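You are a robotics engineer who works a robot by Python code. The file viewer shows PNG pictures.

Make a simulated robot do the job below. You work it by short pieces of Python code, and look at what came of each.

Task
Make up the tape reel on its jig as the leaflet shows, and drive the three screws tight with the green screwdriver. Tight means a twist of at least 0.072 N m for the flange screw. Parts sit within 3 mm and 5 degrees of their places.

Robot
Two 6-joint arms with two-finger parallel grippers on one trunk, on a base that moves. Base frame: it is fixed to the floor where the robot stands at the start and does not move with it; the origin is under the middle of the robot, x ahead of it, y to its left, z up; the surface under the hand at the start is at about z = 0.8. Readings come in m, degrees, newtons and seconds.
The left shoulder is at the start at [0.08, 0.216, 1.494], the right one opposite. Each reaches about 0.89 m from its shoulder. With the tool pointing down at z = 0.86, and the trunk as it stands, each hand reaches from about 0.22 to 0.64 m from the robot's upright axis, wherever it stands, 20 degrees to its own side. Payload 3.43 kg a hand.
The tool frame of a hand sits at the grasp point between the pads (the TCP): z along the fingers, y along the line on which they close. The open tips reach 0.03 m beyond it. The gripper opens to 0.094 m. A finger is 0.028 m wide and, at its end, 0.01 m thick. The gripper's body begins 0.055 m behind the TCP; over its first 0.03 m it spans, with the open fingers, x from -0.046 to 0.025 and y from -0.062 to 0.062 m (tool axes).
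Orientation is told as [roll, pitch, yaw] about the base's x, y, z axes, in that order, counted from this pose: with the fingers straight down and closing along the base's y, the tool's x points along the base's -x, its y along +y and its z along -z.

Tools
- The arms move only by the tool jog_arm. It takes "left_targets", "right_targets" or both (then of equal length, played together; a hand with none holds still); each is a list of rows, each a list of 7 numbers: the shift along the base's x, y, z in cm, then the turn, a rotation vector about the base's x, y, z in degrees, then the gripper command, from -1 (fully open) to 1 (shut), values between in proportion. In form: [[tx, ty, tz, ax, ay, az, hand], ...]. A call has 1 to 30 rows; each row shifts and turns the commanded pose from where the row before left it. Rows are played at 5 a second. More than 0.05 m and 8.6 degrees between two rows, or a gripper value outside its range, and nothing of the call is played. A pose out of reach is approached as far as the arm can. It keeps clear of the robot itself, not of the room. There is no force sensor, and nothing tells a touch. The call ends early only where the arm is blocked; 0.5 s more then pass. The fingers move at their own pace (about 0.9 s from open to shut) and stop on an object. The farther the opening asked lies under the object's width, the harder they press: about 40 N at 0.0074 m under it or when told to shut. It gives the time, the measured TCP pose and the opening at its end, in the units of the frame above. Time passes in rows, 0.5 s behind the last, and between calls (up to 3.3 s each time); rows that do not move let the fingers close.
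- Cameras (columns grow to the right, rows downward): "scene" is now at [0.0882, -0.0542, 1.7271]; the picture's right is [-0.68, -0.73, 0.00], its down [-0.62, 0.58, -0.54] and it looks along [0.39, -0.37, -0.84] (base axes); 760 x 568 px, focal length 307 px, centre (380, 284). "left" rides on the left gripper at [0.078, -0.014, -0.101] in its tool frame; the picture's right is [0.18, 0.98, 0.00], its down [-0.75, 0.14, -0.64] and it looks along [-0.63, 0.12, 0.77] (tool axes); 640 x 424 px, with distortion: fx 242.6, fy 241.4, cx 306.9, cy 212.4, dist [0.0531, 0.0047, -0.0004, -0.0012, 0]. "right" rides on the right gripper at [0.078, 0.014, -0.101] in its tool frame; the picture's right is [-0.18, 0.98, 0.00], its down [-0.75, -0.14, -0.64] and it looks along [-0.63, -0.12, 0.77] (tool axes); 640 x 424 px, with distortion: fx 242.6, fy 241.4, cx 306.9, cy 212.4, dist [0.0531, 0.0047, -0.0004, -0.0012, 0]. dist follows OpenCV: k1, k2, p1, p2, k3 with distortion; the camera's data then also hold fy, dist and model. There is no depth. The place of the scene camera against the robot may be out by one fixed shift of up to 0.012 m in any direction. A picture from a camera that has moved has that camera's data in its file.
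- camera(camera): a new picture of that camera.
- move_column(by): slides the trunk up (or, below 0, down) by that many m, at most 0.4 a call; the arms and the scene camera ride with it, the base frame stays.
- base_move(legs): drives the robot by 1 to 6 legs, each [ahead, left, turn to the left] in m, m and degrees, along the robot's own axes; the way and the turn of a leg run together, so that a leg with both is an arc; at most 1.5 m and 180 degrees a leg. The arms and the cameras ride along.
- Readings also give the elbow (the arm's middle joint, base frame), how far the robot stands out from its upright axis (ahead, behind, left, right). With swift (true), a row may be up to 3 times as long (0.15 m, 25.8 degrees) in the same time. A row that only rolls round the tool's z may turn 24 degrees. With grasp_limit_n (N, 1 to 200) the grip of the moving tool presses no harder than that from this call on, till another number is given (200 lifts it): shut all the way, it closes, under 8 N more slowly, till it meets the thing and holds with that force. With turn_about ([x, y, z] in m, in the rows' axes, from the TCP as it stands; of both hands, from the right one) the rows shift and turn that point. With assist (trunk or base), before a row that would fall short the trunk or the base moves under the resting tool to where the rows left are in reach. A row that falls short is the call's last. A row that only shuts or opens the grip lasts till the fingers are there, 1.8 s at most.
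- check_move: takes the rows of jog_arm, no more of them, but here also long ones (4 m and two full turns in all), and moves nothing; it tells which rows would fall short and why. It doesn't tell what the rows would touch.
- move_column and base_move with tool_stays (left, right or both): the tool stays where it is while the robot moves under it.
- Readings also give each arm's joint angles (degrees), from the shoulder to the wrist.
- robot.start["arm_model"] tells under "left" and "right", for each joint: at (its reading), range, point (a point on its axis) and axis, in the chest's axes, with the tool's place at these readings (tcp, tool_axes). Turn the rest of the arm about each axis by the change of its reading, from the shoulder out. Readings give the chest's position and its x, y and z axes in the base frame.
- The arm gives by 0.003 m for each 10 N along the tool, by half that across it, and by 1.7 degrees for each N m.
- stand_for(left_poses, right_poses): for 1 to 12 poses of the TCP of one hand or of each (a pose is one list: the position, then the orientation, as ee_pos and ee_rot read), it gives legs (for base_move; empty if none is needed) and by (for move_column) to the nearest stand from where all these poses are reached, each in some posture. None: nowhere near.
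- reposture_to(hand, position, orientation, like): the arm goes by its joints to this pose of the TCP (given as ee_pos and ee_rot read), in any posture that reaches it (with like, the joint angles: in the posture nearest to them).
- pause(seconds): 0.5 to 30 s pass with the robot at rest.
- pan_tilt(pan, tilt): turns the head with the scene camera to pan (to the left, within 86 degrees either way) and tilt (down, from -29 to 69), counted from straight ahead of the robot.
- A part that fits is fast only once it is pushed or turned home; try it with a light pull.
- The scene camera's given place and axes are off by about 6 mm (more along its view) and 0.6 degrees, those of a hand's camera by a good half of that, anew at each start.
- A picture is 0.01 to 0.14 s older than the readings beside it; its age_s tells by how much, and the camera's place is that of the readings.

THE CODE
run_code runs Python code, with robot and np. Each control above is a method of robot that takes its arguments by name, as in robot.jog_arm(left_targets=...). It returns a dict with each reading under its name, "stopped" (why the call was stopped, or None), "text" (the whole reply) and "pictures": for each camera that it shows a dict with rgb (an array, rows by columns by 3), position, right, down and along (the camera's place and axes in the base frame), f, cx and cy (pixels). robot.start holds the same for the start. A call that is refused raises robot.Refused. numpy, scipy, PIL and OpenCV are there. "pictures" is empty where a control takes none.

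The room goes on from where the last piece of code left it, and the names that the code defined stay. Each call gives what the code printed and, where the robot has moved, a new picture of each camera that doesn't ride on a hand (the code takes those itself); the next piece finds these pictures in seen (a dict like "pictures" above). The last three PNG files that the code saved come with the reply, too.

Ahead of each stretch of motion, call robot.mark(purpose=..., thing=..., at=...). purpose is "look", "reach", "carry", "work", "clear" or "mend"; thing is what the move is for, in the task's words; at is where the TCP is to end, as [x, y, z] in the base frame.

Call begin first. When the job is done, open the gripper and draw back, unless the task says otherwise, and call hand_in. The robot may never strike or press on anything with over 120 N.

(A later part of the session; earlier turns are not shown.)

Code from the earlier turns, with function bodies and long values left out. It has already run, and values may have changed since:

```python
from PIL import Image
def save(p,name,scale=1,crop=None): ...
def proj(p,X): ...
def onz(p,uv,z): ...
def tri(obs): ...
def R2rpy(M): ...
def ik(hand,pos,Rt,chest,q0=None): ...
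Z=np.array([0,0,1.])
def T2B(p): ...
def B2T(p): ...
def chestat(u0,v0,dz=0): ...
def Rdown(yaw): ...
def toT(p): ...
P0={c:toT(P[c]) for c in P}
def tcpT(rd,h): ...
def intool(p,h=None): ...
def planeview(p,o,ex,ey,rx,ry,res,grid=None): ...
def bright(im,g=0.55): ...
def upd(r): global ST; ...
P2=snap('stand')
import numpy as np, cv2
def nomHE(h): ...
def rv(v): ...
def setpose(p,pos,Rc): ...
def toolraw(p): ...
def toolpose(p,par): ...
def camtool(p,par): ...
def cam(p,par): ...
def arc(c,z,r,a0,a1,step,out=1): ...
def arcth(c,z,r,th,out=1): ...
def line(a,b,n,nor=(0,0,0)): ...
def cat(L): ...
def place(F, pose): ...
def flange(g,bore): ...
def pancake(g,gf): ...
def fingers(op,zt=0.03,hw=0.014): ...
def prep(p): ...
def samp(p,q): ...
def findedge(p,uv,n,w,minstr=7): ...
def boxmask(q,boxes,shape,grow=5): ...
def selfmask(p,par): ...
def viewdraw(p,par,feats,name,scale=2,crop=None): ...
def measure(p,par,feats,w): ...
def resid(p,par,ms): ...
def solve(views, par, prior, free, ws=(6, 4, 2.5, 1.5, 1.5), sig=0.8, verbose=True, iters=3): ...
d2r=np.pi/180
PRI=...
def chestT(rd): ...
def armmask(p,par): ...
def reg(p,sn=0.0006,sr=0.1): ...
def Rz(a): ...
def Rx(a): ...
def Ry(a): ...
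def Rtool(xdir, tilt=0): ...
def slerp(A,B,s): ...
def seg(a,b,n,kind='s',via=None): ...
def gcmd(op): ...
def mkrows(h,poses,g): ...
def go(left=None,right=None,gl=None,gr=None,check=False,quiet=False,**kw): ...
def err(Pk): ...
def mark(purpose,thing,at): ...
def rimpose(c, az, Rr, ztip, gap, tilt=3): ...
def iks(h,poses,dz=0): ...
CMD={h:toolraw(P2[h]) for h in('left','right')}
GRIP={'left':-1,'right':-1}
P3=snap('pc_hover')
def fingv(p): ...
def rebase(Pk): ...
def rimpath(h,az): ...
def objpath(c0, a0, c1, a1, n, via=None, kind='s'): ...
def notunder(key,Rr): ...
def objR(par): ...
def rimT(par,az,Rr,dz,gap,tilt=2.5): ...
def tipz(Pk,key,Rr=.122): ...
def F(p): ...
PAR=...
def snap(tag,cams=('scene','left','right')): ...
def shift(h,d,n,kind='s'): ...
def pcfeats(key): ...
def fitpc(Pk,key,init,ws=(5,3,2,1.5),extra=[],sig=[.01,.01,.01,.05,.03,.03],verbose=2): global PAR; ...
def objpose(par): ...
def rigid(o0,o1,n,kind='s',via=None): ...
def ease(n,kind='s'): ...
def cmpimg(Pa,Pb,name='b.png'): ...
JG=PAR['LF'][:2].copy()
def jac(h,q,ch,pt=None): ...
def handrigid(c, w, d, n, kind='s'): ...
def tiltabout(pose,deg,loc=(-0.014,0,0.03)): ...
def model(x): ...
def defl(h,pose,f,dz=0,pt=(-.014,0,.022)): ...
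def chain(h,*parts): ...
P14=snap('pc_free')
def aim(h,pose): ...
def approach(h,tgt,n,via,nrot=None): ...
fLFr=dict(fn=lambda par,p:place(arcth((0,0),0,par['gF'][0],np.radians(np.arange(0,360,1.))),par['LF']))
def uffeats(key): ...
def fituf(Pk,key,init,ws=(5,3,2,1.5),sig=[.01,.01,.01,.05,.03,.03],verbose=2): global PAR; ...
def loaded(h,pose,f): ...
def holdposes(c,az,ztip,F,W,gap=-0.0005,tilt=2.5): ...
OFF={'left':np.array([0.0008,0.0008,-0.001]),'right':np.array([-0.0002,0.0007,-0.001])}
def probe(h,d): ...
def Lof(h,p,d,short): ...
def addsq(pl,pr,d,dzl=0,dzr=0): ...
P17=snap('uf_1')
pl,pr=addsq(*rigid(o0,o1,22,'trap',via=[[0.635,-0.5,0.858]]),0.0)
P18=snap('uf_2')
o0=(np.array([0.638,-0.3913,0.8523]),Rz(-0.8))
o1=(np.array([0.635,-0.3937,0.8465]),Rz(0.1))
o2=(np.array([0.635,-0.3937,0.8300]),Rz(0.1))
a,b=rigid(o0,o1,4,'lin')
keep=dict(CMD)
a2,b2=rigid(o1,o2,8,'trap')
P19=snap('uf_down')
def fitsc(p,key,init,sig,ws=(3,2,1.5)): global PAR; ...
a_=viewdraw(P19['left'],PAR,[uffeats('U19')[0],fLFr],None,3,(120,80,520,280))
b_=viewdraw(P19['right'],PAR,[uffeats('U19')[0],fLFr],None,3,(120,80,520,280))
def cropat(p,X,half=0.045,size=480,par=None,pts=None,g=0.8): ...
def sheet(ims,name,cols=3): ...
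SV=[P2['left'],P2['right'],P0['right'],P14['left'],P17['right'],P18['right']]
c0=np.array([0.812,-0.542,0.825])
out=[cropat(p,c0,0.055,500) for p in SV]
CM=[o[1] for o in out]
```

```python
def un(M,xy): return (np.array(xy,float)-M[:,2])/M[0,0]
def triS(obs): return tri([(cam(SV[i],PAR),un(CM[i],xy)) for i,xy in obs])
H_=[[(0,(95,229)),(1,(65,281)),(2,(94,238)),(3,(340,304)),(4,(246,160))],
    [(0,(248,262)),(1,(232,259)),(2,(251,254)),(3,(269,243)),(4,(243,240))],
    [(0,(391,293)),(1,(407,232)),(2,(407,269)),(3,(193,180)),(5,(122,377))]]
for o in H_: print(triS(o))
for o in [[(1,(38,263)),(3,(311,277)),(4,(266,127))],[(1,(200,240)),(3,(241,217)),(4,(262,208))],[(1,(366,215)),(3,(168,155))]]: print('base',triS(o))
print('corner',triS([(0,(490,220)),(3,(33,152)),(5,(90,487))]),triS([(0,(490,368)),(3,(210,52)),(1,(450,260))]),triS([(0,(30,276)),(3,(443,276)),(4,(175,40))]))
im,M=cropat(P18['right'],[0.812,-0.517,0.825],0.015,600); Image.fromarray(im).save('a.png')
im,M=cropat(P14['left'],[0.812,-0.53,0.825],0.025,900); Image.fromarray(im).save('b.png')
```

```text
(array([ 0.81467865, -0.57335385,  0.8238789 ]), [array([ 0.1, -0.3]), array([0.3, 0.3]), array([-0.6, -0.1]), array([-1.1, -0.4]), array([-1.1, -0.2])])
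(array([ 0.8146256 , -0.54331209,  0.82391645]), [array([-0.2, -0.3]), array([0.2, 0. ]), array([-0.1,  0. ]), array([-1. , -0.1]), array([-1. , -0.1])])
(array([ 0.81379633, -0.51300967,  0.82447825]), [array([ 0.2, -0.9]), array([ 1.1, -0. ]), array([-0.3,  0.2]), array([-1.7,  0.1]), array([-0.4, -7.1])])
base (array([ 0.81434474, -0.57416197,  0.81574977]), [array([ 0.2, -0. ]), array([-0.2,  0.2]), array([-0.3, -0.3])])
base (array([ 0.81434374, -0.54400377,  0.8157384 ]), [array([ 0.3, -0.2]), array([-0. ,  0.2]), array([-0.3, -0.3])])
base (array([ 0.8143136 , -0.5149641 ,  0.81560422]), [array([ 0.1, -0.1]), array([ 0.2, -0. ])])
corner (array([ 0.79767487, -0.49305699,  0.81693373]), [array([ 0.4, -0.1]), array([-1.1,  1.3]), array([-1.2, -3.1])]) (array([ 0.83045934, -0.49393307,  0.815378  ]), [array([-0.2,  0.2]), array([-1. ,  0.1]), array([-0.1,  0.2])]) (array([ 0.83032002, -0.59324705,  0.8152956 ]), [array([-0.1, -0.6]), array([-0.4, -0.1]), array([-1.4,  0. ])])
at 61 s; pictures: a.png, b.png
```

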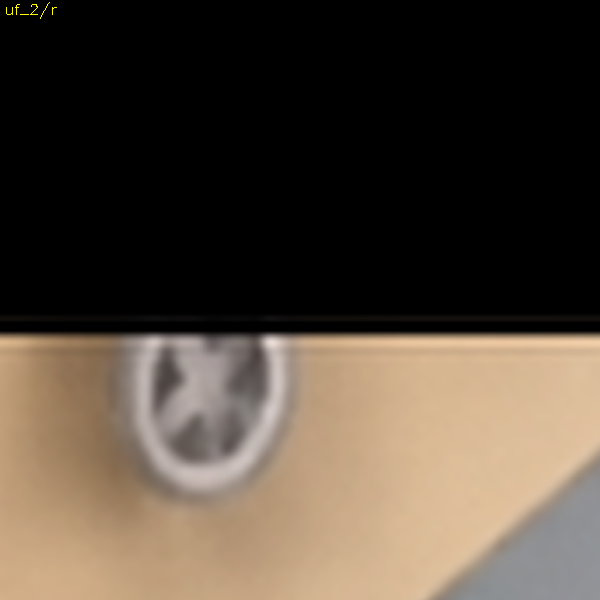

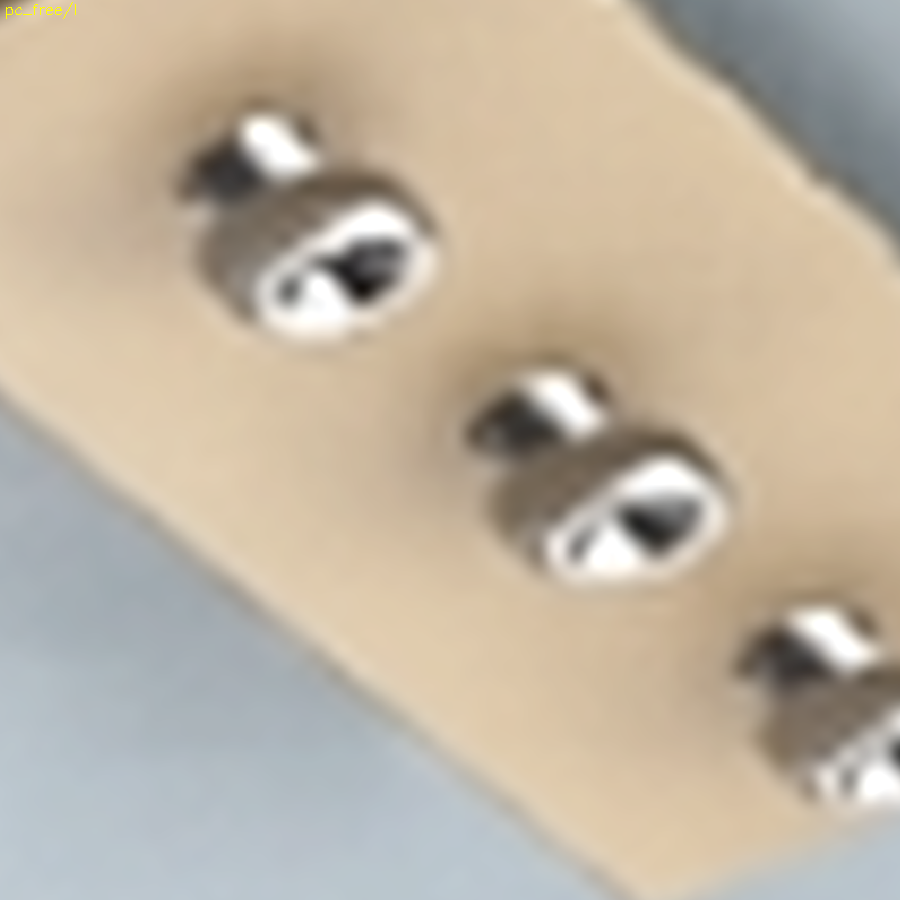

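```python
print('leaflet corner',onz(cam(P3['scene'],PAR),(190+623/3,190+346/3),0.8), onz(cam(P2['left'],PAR),(554/2,229/2),0.8))
SCR=[np.array([0.8145,v,0.8245]) for v in(-0.5137,-0.5437,-0.5737)]
HOL=[np.array([*(JG+0.048*Rz(a)[:2,0]),0.8305]) for a in(60,180,300)]
XO=0.008
def at(pt,az,loc,tilt=0):
    M=Rtool(az,tilt); return np.array(pt,float)-M@np.array(loc,float),M
def camat(h,campos,az,tilt):
    return at(campos,az,nomHE(h)[0],tilt)
OFF['left']=np.array([-0.0035,0.0105,-0.004]); OFF['right']=np.array([-0.0002,0.0005,-0.0005])
park=aim('left',camat('left',[*(JG+0.245*Rz(105)[:2,0]),0.985],105,20))
e=Rz(155)[:,0]
hov=aim('right',at(SCR[0]+[0,0,0.018],-90,(XO,0,0.03)))
a=chain('left',(e*0.016+[0,0,-0.001],4,'lin')); a+=seg(a[-1],park,14,'s',[a[-1][0]+e*0.015+[0,0,0.08],park[0]+[-0.03,0.02,0.03]])
b=chain('right',(-e*0.016+[0,0,0.004],4,'lin')); b+=seg(b[-1],hov,14,'s',[b[-1][0]+[0.005,0,0.07],hov[0]+[0,0,0.04]])
def rotlate(ps,k0,k1):
    A,B=ps[k0-1][1],ps[-1][1]; ss=list(ease(k1-k0,'trap'))+[1]*(len(ps)-k1)
    return ps[:k0]+[(p,slerp(A,B,s)) for (p,_),s in zip(ps[k0:],ss)]
a=rotlate(a,7,18); b=rotlate(b,7,18)
for (p,M),(p2,M2) in zip(a,b):
    o=[]
    for pp_,MM in((p+OFF['left'],M),(p2,M2)):
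        c=np.array([pp_+MM@[x,s*.047,.03] for s in(-1,1) for x in(-.014,.014)]); o.append(np.round(np.r_[np.linalg.norm(c[:,:2]-JG,axis=1).min(),c[:,2].min()]*1000))
    print(o)
gr=[-1]*9+list(np.linspace(-1,gcmd(0.024),6)[1:])+[gcmd(0.024)]*4
print(park, proj(setpose(P19['left'],park[0]+OFF['left']+park[1]@nomHE('left')[0],nomHE('left')[1]@park[1].T),np.array(HOL)))
go(a,b,None,gr,check=True)
```

```text
leaflet corner [ 0.82116788 -0.45506991  0.8       ] [ 0.82480101 -0.45139629  0.8       ]
[array([126., 819.]), array([126., 814.])]
[array([129., 819.]), array([130., 815.])]
[array([133., 819.]), array([134., 816.])]
[array([137., 818.]), array([138., 817.])]
[array([138., 822.]), array([139., 819.])]
[array([138., 830.]), array([140., 827.])]
[array([137., 843.]), array([139., 837.])]
[array([138., 857.]), array([142., 849.])]
[array([137., 871.]), array([146., 859.])]
[array([133., 883.]), array([151., 867.])]
[array([128., 891.]), array([156., 870.])]
[array([125., 896.]), array([161., 870.])]
[array([123., 897.]), array([165., 867.])]
[array([122., 895.]), array([167., 861.])]
[array([121., 892.]), array([167., 855.])]
[array([120., 888.]), array([167., 849.])]
[array([118., 885.]), array([166., 845.])]
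[array([118., 884.]), array([166., 843.])]
(array([ 0.61697642, -0.26757608,  0.92076862]), array([[-0.24321035,  0.96592583,  0.08852133],
       [ 0.90767337,  0.25881905, -0.33036609],
       [-0.34202014,  0.        , -0.93969262]])) [[313.00047635 189.03213876]
 [238.5107201  188.94680964]
 [285.89416792 220.2961936 ]]
max step [(np.float64(2.25), np.float64(5.85), 18), (np.float64(1.25), np.float64(7.31), 18)]
every row is in reach
at 61 s; pictures: scene
```

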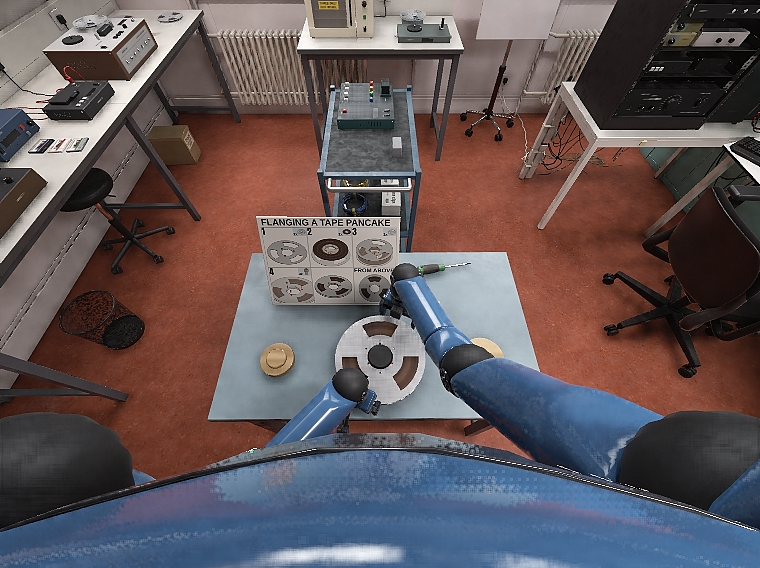

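```python
park=aim('left',camat('left',[*(JG+0.275*Rz(105)[:2,0]),0.99],105,22))
a=chain('left',(e*0.022+[0,0,-0.001],5,'lin')); a+=seg(a[-1],park,14,'s',[a[-1][0]+e*0.015+[0,0,0.08],park[0]+[-0.03,0.02,0.03]])
b=chain('right',(-e*0.021+[0,0,0.005],5,'lin')); b+=seg(b[-1],hov,14,'s',[b[-1][0]+[0.005,0,0.07],hov[0]+[0,0,0.04]])
a=rotlate(a,8,19); b=rotlate(b,8,19)
gr=[-1]*10+list(np.linspace(-1,gcmd(0.024),6)[1:])+[gcmd(0.024)]*4
mark('clear','the upper flange',b[7][0])
r=go(a[:8],b[:8],quiet=True) if False else None
mark('reach','the first flange screw',at(SCR[0],-90,(XO,0,0.0255))[0])
r=go(a,b,None,gr)
P20=snap('s1_hover'); err(P20)
viewdraw(P20['left'],PAR,[uffeats('U19')[0],fLFr],'a.png',3,(120,80,520,280))
im,M=cropat(P20['right'],SCR[0],0.05,1000,pts=np.array(SCR)); Image.fromarray(im).save('b.png')
```

```text
left t 65.5 read-cmd mm [-2.9 11.6 -5.5] deg [-0.05  0.18  0.03] open 0.0938 q [4.0, -13.7, 0.0, 107.1, 21.7, -89.1, -78.3]
right t 65.5 read-cmd mm [-1.1  0.7 -1.1] deg [0.4 0.  0.1] open 0.0235 q [-11.1, 29.2, 0.0, 45.7, 0.4, -74.9, -79.2]
left pos [ 605.9  -229.85  923.04] cam-cmd mm [-3.91 10.98 -6.53] deg [-0.11  0.17  0.09]
right pos [ 814.75 -505.88  871.06] cam-cmd mm [ 0.05  0.32 -1.94] deg [0.34 0.06 0.1 ]
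at 65 s; pictures: scene, a.png, b.png
```

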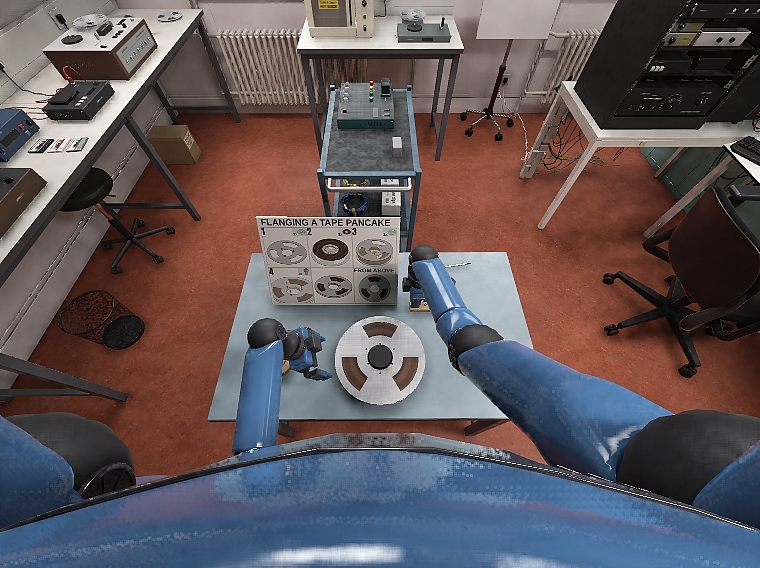

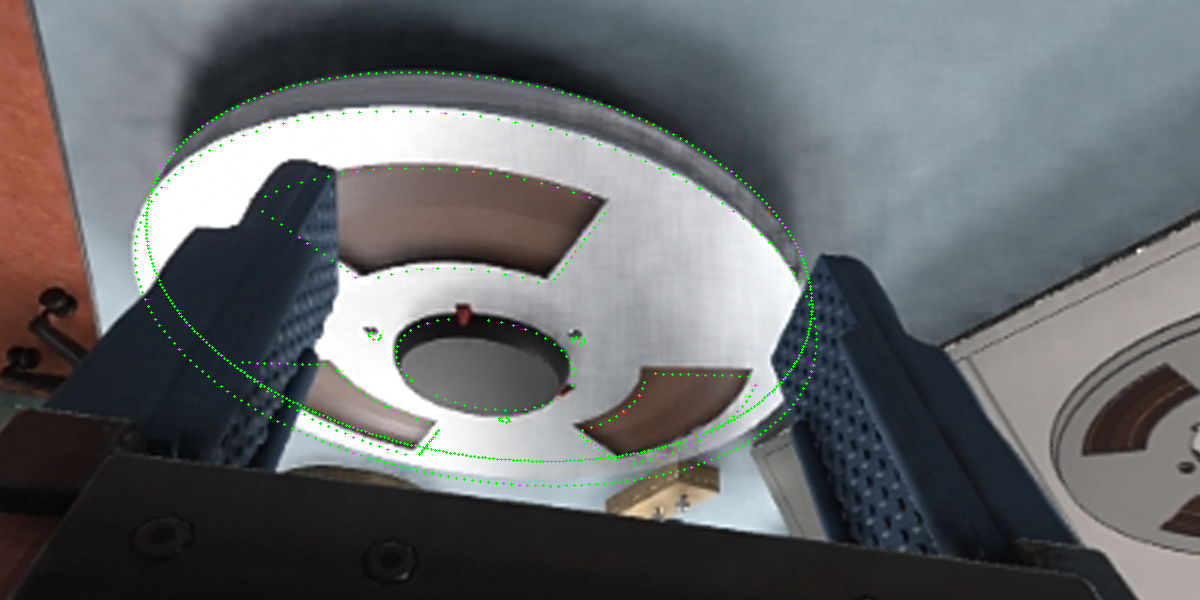

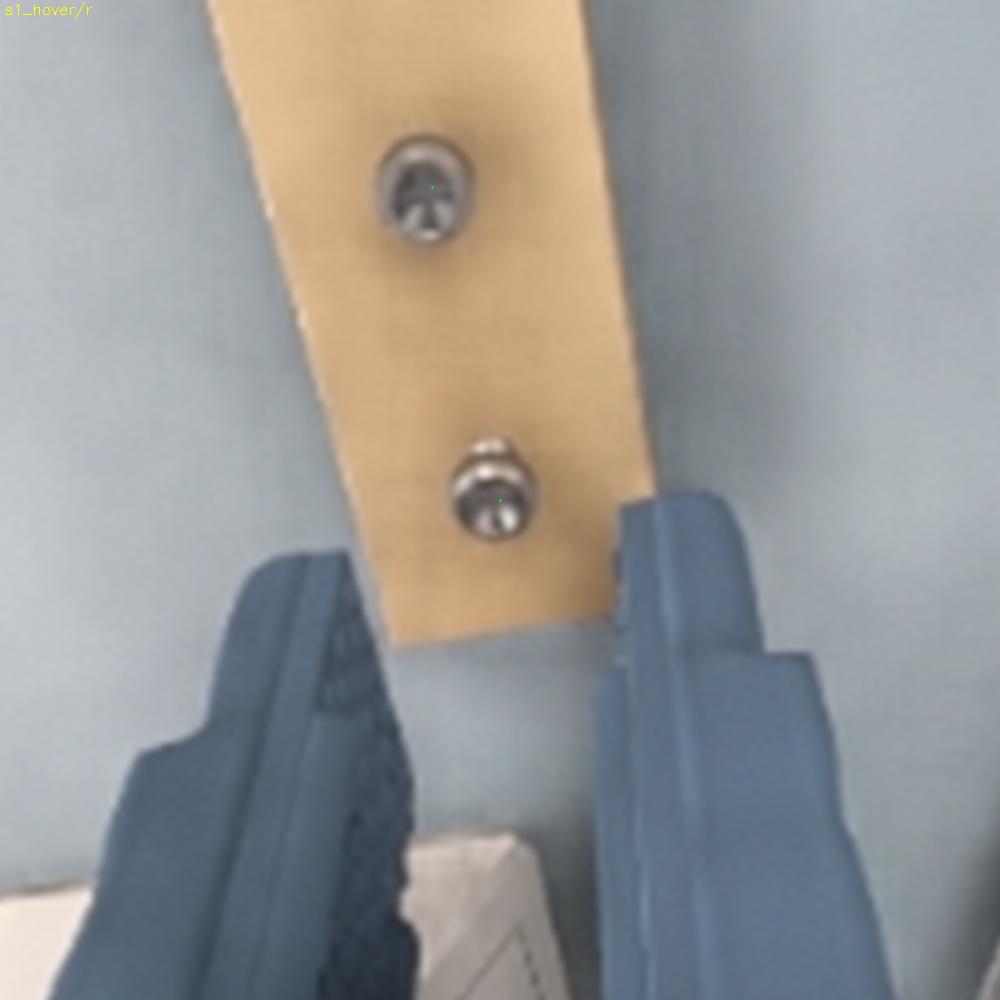

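```python
PAR['US']=np.array([*JG,0.8305,0,0,0]); PRI['US']=(PAR['US'].copy(),[.003,.003,.003,.03,.02,.02])
fUS=uffeats('US')[0]
PAR=solve([(P20['left'],[fUS,dict(fLFr,vis=notunder('US',0.137),face=2,w=0.5)]),(P20['scene'],[fUS])],PAR,PRI,['US','n_s1_hover_left','n_s1_hover_scene'],ws=(4,3,2,1.5),verbose=2)
def cylout(q,c,axis,r,h0,h1,n=40):
    # silhouette of a cylinder about axis from c+h0*axis (bottom) to c+h1*axis (top)
    axis=np.array(axis,float); axis/=np.linalg.norm(axis); d=np.array(c)-q['position']; f=d-(d@axis)*axis; f/=np.linalg.norm(f); s=np.cross(axis,f)
    th=np.linspace(-np.pi/2,np.pi/2,n//2)[:,None]
    top=(c+h1*axis+r*(np.cos(th)*f+np.sin(th)*s),-np.sin(th)*f+np.cos(th)*s,0*th*f)
    bot=(c+h0*axis+r*(-np.cos(th)*f+np.sin(th)*s),np.sin(th)*f+np.cos(th)*s,0*th*f)
    sides=[line(c+h0*axis+k*r*s,c+h1*axis+k*r*s,6) for k in(-1,1)]
    return top,bot,cat(sides)
PAR['gS']=np.array([0.004,0.0031,0.0006]); PRI['gS']=(PAR['gS'].copy(),[0.0005,0.0005,0.0003])   # head radius, height, top rounding
PAR['SB']=np.array([0.8145,-0.5437,0.8245,0.8152]); PRI['SB']=(PAR['SB'].copy(),0.002)
def headout(q,top,axis,g):
    t,_,_=cylout(q,top,axis,g[0]-g[2]*0.3,-g[1],-g[2]*0.4,24); _,b,_=cylout(q,top,axis,g[0],-g[1],0,24); return cat([t,b])
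def fBlockScrew(k): return dict(fn=lambda par,p:headout(cam(p,par),par['SB'][:3]+[0,0.03*(1-k),0],Z,par['gS']),minstr=10)
def blockfn(par,p):
    c=np.array([*par['SB'][:2],par['SB'][3]]); a,b=par['gK']; L=[]
    for s in(-1,1):
        L+=[line(c+[s*a,-b+.002,0],c+[s*a,b-.002,0],30,(s,0,0)),line(c+[-a+.002,s*b,0],c+[a-.002,s*b,0],10,(0,s,0))]
    return cat(L)
PAR['gK']=np.array([0.016,0.05]); PRI['gK']=(PAR['gK'].copy(),0.002)
fBlk=dict(fn=blockfn,face=2)
vs=[(p,[fBlk]+[fBlockScrew(k) for k in range(3)]) for p in(P20['right'],P2['left'],P2['right'],P14['left'],P0['right'])]
PAR=solve(vs,PAR,PRI,['SB','gS','gK','n_s1_hover_right'],ws=(2.5,2,1.5,1.2),verbose=2)
pts=np.vstack([f['fn'](PAR,P20['right'])[0] for f in vs[0][1]])
a,_=cropat(P20['right'],SCR[1],0.05,700,pts=pts); b,_=cropat(P14['left'],SCR[1],0.05,700,pts=np.vstack([f['fn'](PAR,P14['left'])[0] for f in vs[0][1]]))
sheet([a,b],'b.png',2); err(P20)
```

```text
s1_hover/l:242,0.11 s1_hover/s:296,0.10
US [634.42, -393.98, 829.17, -4.05, 4.23, 3.07] +- [0.41, 0.73, 0.63, 3.53, 2.6, 2.85]
n_s1_hover_left [0.31, 0.65, 0.37, 0.12, -0.18, 0.34] +- [0.35, 0.4, 0.52, 1.34, 1.37, 1.32]
n_s1_hover_scene [-0.09, -0.14, -0.21, -0.48, 0.7, -0.22] +- [0.62, 0.64, 0.64, 0.96, 0.74, 1.33]
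s1_hover/r:104,0.17 stand/l:139,0.25 stand/r:119,0.11 pc_free/l:140,0.29 start/r:67,0.32
SB [814.85, -543.87, 822.42, 814.89] +- [0.07, 0.12, 0.26, 0.15]
gS [3.86, 2.79, 0.78] +- [0.09, 0.32, 0.27]
gK [15.82, 49.81] +- [0.05, 0.15]
n_s1_hover_right [-0.73, -0.63, -0.36, -0.13, 0.13, -0.33] +- [0.14, 0.18, 0.39, 1.38, 1.39, 1.26]
left pos [ 606.22 -229.2   923.41] cam-cmd mm [-3.59 11.63 -6.16] deg [-0.1   0.16  0.11]
right pos [ 814.02 -506.51  870.7 ] cam-cmd mm [-0.68 -0.31 -2.3 ] deg [0.34 0.07 0.08]
at 65 s; pictures: b.png
```

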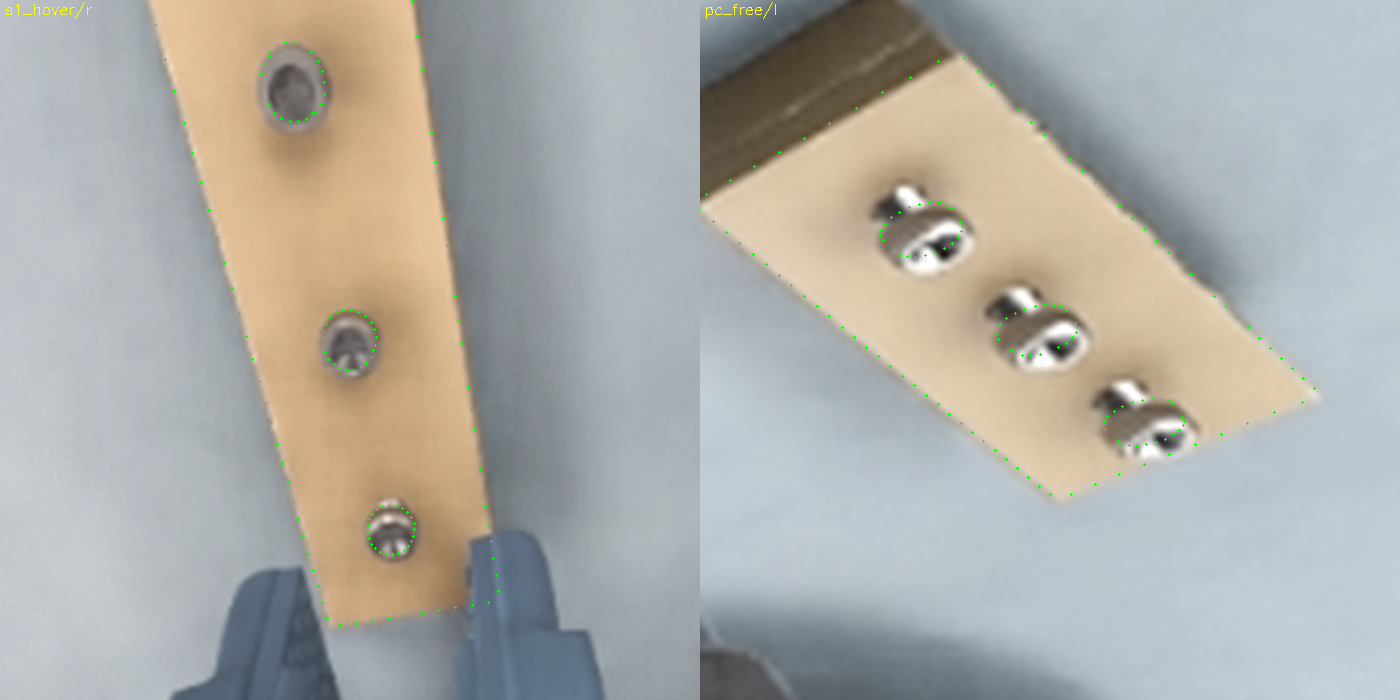

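```python
PAR['SB'][2]=0.8245; PAR['gS']=np.array([0.0041,0.0031,0.0006])
SCR=[PAR['SB'][:3]+[0,0.03*(1-k),0] for k in range(3)]
OFF['left']=np.array([-0.0034,0.0116,-0.006])
CMD['left']=(CMD['left'][0]+OFF['left'],CMD['left'][1]); OFF['left']=np.zeros(3)
def toward(h,Pk,pt,loc):
    # commanded pose that brings tool point loc to pt, judged from the measured pose
    p,M=toolpose(Pk[h],PAR); return CMD[h][0]+(np.array(pt)-(p+M@np.array(loc))),CMD[h][1]
tg=toward('right',P20,SCR[0],(XO,0,0.0255))
b=seg(CMD['right'],tg,5)+[tg]
r=go(None,b,None,[GRIP['right']]*5+[1],grasp_limit_n=15)
P21=snap('s1_grip',('right',)); err(P21)
im,M=cropat(P21['right'],SCR[0],0.025,900,pts=np.array(SCR),g=0.6); Image.fromarray(im).save('b.png')
```

```text
left t 68.5 read-cmd mm [ 0.6 -0.1  0.5] deg [-0.14  0.15  0.12] open 0.0938 q [3.9, -13.7, 0.0, 107.1, 21.7, -89.1, -78.2]
right t 68.5 read-cmd mm [ 0.9  0.8 -1.1] deg [ 0.4 -0.5  0.2] open 0.0083 q [-11.2, 31.8, 0.0, 37.2, 0.3, -68.5, -79.2]
right pos [ 815.41 -506.52  850.36] cam-cmd mm [-0.14 -0.81 -1.99] deg [ 0.32 -0.48  0.16]
at 69 s; pictures: scene, b.png
```

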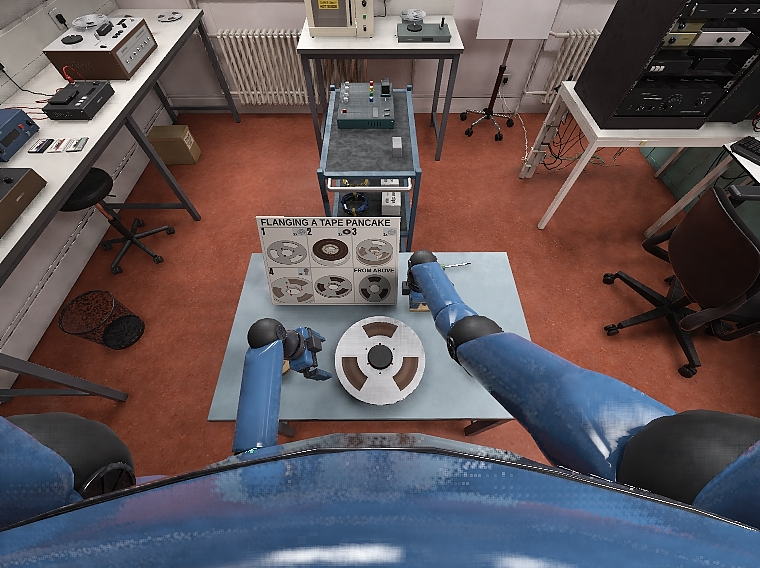

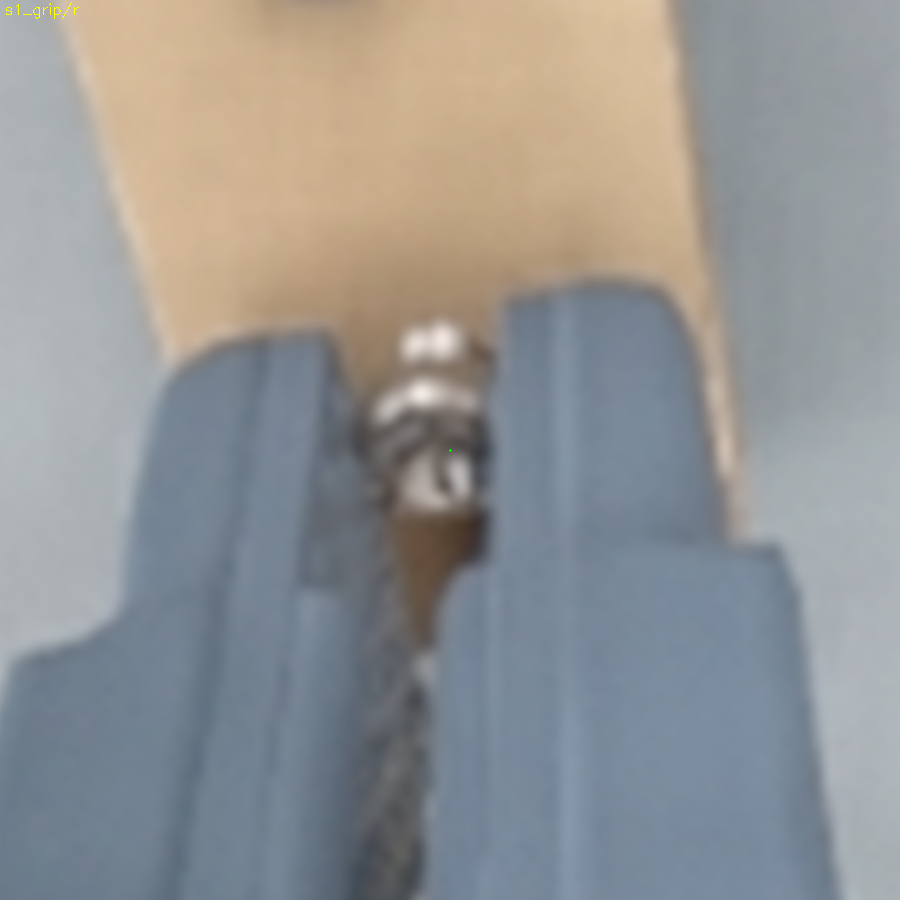

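```python
OFF['right']=np.array([-0.0004,0.0,-0.0018])
HOL=[np.array([*(JG+0.048*Rz(a)[:2,0]),0.830]) for a in(60,180,300)]
LOC=np.array([XO,0,0.0255])
def carry(h,tgt,up,n1,n2,via_dz=0.02):
    a=chain(h,([0,0,up],n1,'in')); s0=a[-1]
    return a+seg(s0,tgt,n2,'out' if False else 's',[s0[0]+[0,0,via_dz],tgt[0]+[0,0,via_dz]])
tg=aim('right',at(HOL[0]+[0,0,0.024],-112,LOC))
b=carry('right',tg,0.022,4,12,0.025)
mark('carry','the first flange screw',tg[0]+[0,0,-0.012])
go(None,b,check=True)
r=go(None,b)
P22=snap('s1_over'); err(P22)
a,Ma=cropat(P22['right'],HOL[0]+[0,0,0.012],0.025,750,pts=np.array(HOL),g=0.8); b_,Mb=cropat(P22['left'],HOL[0]+[0,0,0.012],0.025,750,pts=np.array(HOL),g=1)
sheet([a,b_],'b.png',2); save(P22['right'],'a.png',2,(0,0,640,300))
```

```text
max step [(np.float64(4.14), np.float64(2.79), 16)]
every row is in reach
left t 72.0 read-cmd mm [ 0.6 -0.1  0.5] deg [-0.14  0.15  0.12] open 0.0938 q [3.9, -13.7, 0.0, 107.1, 21.7, -89.1, -78.2]
right t 72.0 read-cmd mm [-0.4 -0.3 -1.4] deg [ 0.2 -0.3  0.4] open 0.008 q [-37.1, 12.9, 0.0, 72.3, 0.0, -84.8, -31.3]
left pos [ 605.94 -229.91  923.08] cam-cmd mm [-0.47 -0.67 -0.49] deg [-0.08  0.19  0.11]
right pos [ 663.1  -344.66  879.29] cam-cmd mm [ 0.83 -0.31 -2.01] deg [ 0.18 -0.23  0.31]
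at 72 s; pictures: scene, b.png, a.png
```

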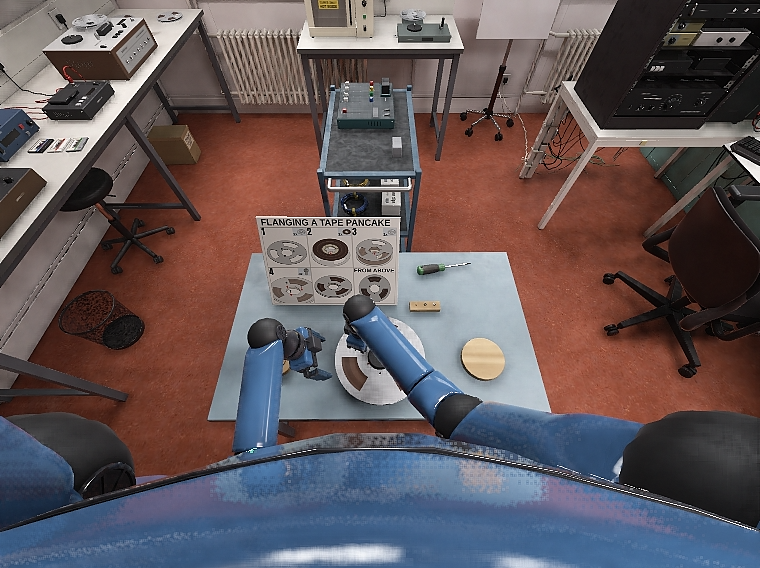

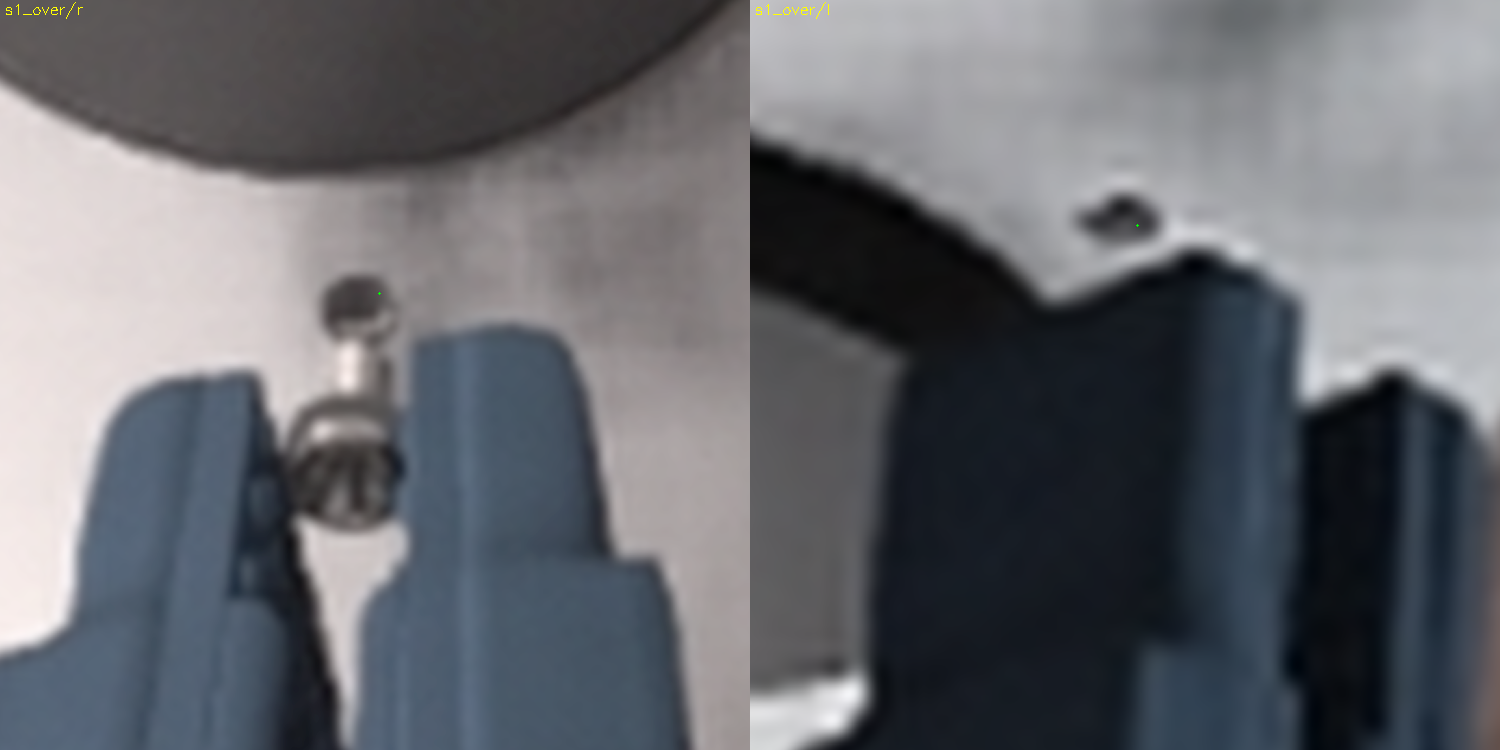

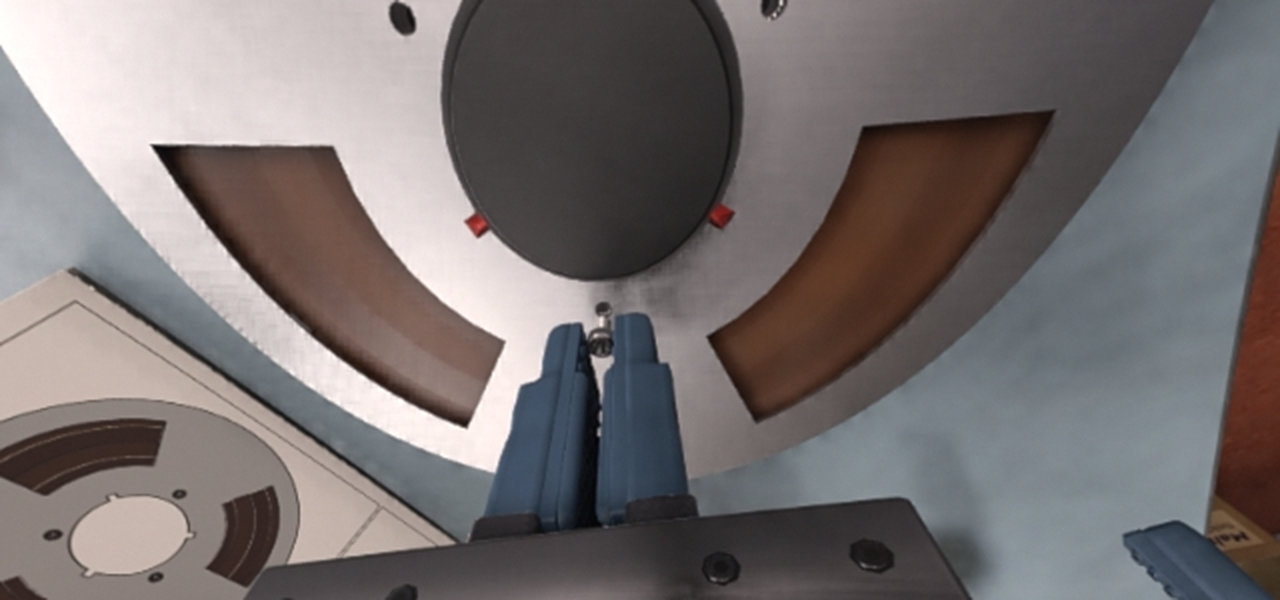

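```python
PAR['US']=np.array([0.6347,-0.3938,0.830,0,0,0]); PRI['US']=(PAR['US'].copy(),[.0005,.0005,.0005,.01,1e-4,1e-4])
def usfn(par,p):
    Ro,rwi,rwo,ha,rb,rh,Rh=par['gF']; L=[arcth((0,0),0,Ro,np.radians(np.arange(0,360,1.5)))]
    for k in (0,120,240):
        k=np.radians(k); th=k+np.linspace(-0.88,0.88,30)*ha
        L+=[arcth((0,0),0,rwi,th[::2],1),arcth((0,0),0,rwo,th,-1)]
        for s in(-1,1):
            a=k+s*ha; e=np.array([np.cos(a),np.sin(a),0]); L.append(line(e*(rwi+.004),e*(rwo-.004),20,(s*e[1],-s*e[0],0)))
    return place(cat(L),par['US'])
fUS=dict(fn=usfn,face=0.3)
def holefn(par,p):
    return place(cat([arcth(par['gH'][0]*Rz(a)[:2,0],0,par['gH'][1],np.radians(np.arange(0,360,15.)),0) for a in(60,180,300)]),par['US'])
PAR['gH']=np.array([0.048,0.0026]); PRI['gH']=(PAR['gH'].copy(),0.0005); fHole=dict(fn=holefn,w=0.7)
def loc(p,feats=None,ws=(5,3,2,1.5),extra=[],verbose=2):
    global PAR
    k='n_%s_%s'%(p['tag'],p['cam']); PRI[k]=(0,[.001]*3+[.08*d2r]*3)
    PAR=solve([(p,feats or [fUS,fHole])],PAR,PRI,[k]+extra,ws=ws,verbose=verbose)
PAR=solve([(P22['right'],[fUS,fHole]),(P20['left'],[fUS]),(P22['left'],[dict(fUS,vis=lambda par,p,X,q:X[:,1]>-0.36)]),(P20['scene'],[fUS])],PAR,PRI,['US','gH','n_s1_over_right','n_s1_over_left','n_s1_hover_left','n_s1_hover_scene'],ws=(5,3,2,1.5),verbose=2)
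HOL=[place((np.array([PAR['gH'][0]*Rz(a)[:,0]]),)*3,PAR['US'])[0][0] for a in(60,180,300)]; print(HOL)
def screwpts(top,axis,L=0.010,r=0.0042,hh=0.0031,rs=0.002):
    axis=np.array(axis,float)/np.linalg.norm(axis); a=np.cross(axis,[0.3,0.9,0.1]); a/=np.linalg.norm(a); b=np.cross(axis,a)
    th=np.radians(np.arange(0,360,12))[:,None]; c=np.cos(th)*a+np.sin(th)*b
    return np.vstack([top+r*0.9*c,top-hh*axis+r*c,top-(hh+L)*axis+rs*c,[top]])
p,M=toolpose(P22['right'],PAR); print('hole in tool',(HOL[0]-p)@M*1000); err(P22)
q=camtool(P22['right'],PAR); print('head top',onz(q,un(Ma,(347,487)),0.0258)*1000)
p1,M1=toolpose(P21['right'],PAR); print('at grip',(SCR[0]-p1)@M1*1000)
ims=[]
for L_ in(0.008,0.010):
    pts=np.vstack([screwpts(p+M@[0.0075,0,0.0258],-M[:,2],L_),holefn(PAR,None)[0]])
    ims.append(cropat(P22['right'],HOL[0]+[0,0,0.012],0.013,700,pts=pts,g=0.9)[0])
ims.append(cropat(P22['right'],HOL[0]+[0,0,0.012],0.013,700,g=0.9)[0]); ims.append(cropat(P21['right'],SCR[0]-[0,0,0.006],0.013,700,g=0.9)[0])
sheet(ims,'b.png',2); viewdraw(P22['right'],PAR,[fUS,fHole],'a.png',2,(0,0,640,300));
```

```text
s1_over/r:217,0.10 s1_hover/l:201,0.11 s1_over/l:71,0.11 s1_hover/s:425,0.10
US [635.0, -394.06, 829.62, -3.69, 0.01, 0.01] +- [0.32, 0.32, 0.32, 1.17, 0.1, 0.1]
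gH [47.97, 2.81] +- [0.13, 0.1]
n_s1_over_right [-1.7, -1.31, -0.4, -0.06, -0.43, -0.6] +- [0.33, 0.33, 0.33, 1.04, 0.91, 1.13]
n_s1_over_left [0.51, 0.78, 0.52, -0.24, -0.91, 0.14] +- [0.38, 0.42, 0.44, 1.34, 1.28, 1.29]
n_s1_hover_left [0.51, 1.19, 0.81, -1.62, -1.31, 1.17] +- [0.38, 0.38, 0.41, 1.02, 1.12, 1.2]
n_s1_hover_scene [0.1, -0.15, -0.18, -0.64, 0.05, -0.1] +- [0.61, 0.62, 0.6, 0.8, 0.72, 1.24]
[array([ 0.65913472, -0.35260699,  0.82961529]), array([ 0.58702747, -0.39388424,  0.82961576]), array([ 0.65882824, -0.43569233,  0.82961457])]
hole in tool [ 7.23333947 -0.20558933 49.24729416]
left pos [ 606.45 -229.13  923.6 ] cam-cmd mm [0.04 0.11 0.03] deg [-0.1   0.14  0.12]
right pos [ 661.4  -345.97  878.89] cam-cmd mm [-0.87 -1.61 -2.41] deg [ 0.18 -0.26  0.27]
head top [ 6.87069231 -0.43153436 25.8       ]
at grip [ 7.4886383   0.79163098 25.81111492]
at 72 s; pictures: b.png, a.png
```

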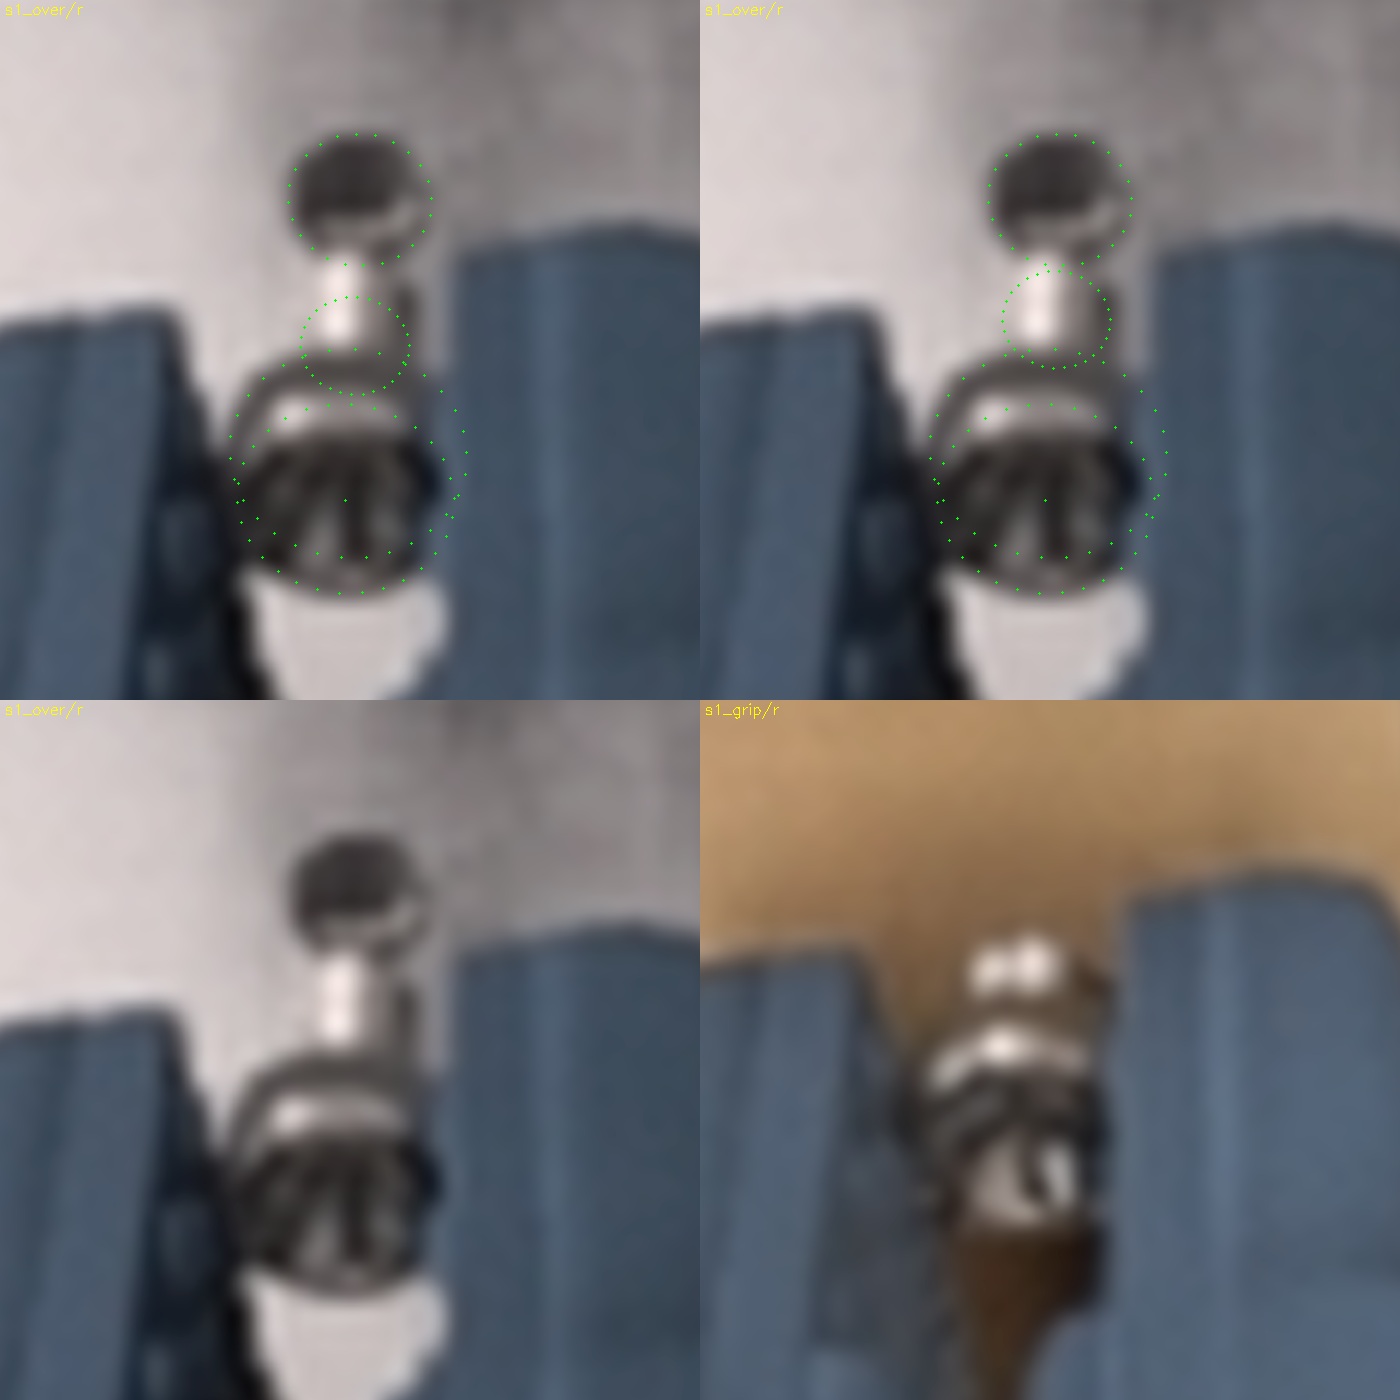

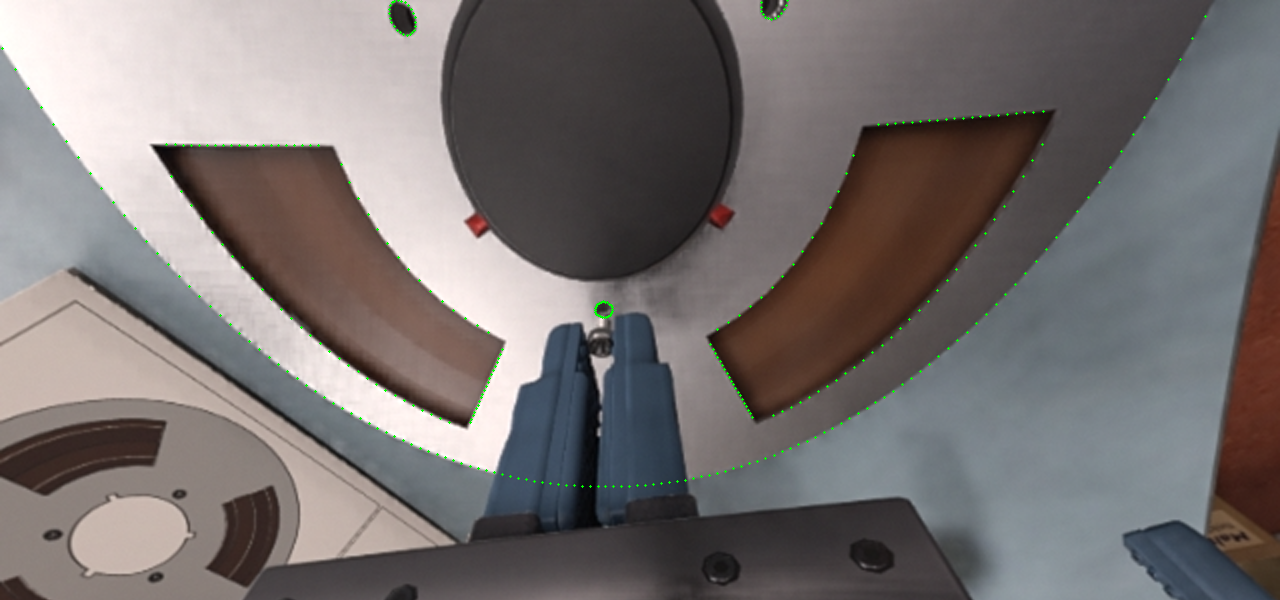

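```python
LOC=np.array([0.0074,0.0,0.0258])
tg=toward('right',P22,HOL[0]+[0,0,0.0136-0.004],LOC); print((tg[0]-CMD['right'][0])*1000)
r=go(None,seg(CMD['right'],tg,6))
P23=snap('s1_in',('right','left')); loc(P23['right']); err(P23)
def showscrew(p,k,name='b.png',LOC_=None,prev=None):
    pp,M=toolpose(p,PAR); print('hole in tool',np.round((HOL[k]-pp)@M*1000,2))
    pts=np.vstack([screwpts(pp+M@(LOC if LOC_ is None else LOC_),-M[:,2],0.0105,rs=0.0023),holefn(PAR,None)[0]])
    c=pp+M@[0.0074,0,0.033]
    ims=[cropat(p,c,0.013,600,pts=pts,g=0.9)[0],cropat(p,c,0.013,600,g=0.9)[0]]
    if prev is not None:
        pp,M=toolpose(prev,PAR); ims.append(cropat(prev,pp+M@[0.0074,0,0.033],0.013,600,g=0.9)[0])
    sheet(ims,name,len(ims))
showscrew(P23['right'],0,prev=P22['right'])
```

```text
[  0.35876694   0.15287086 -13.84554463]
left t 73.4 read-cmd mm [-0. -0.  1.] deg [-0.12  0.06  0.16] open 0.0938 q [3.9, -13.7, 0.0, 107.0, 21.7, -89.1, -78.2]
right t 73.4 read-cmd mm [-0.6 -0.3  1.5] deg [ 0.17 -0.39  0.4 ] open 0.008 q [-37.2, 13.5, 0.0, 69.4, -0.1, -82.6, -31.2]
s1_in/r:198,0.10
n_s1_in_right [-0.94, -0.55, 0.09, 0.19, -1.02, -0.8] +- [0.1, 0.08, 0.07, 1.02, 0.86, 0.54]
left pos [ 606.27 -231.04  924.51] cam-cmd mm [-0.14 -1.81  0.94] deg [-0.06 -0.05 -0.02]
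right pos [ 661.68 -345.18  868.51] cam-cmd mm [-0.95 -0.98  1.05] deg [ 0.12 -0.32  0.3 ]
hole in tool [ 8.   -0.21 38.86]
at 73 s; pictures: scene, b.png
```

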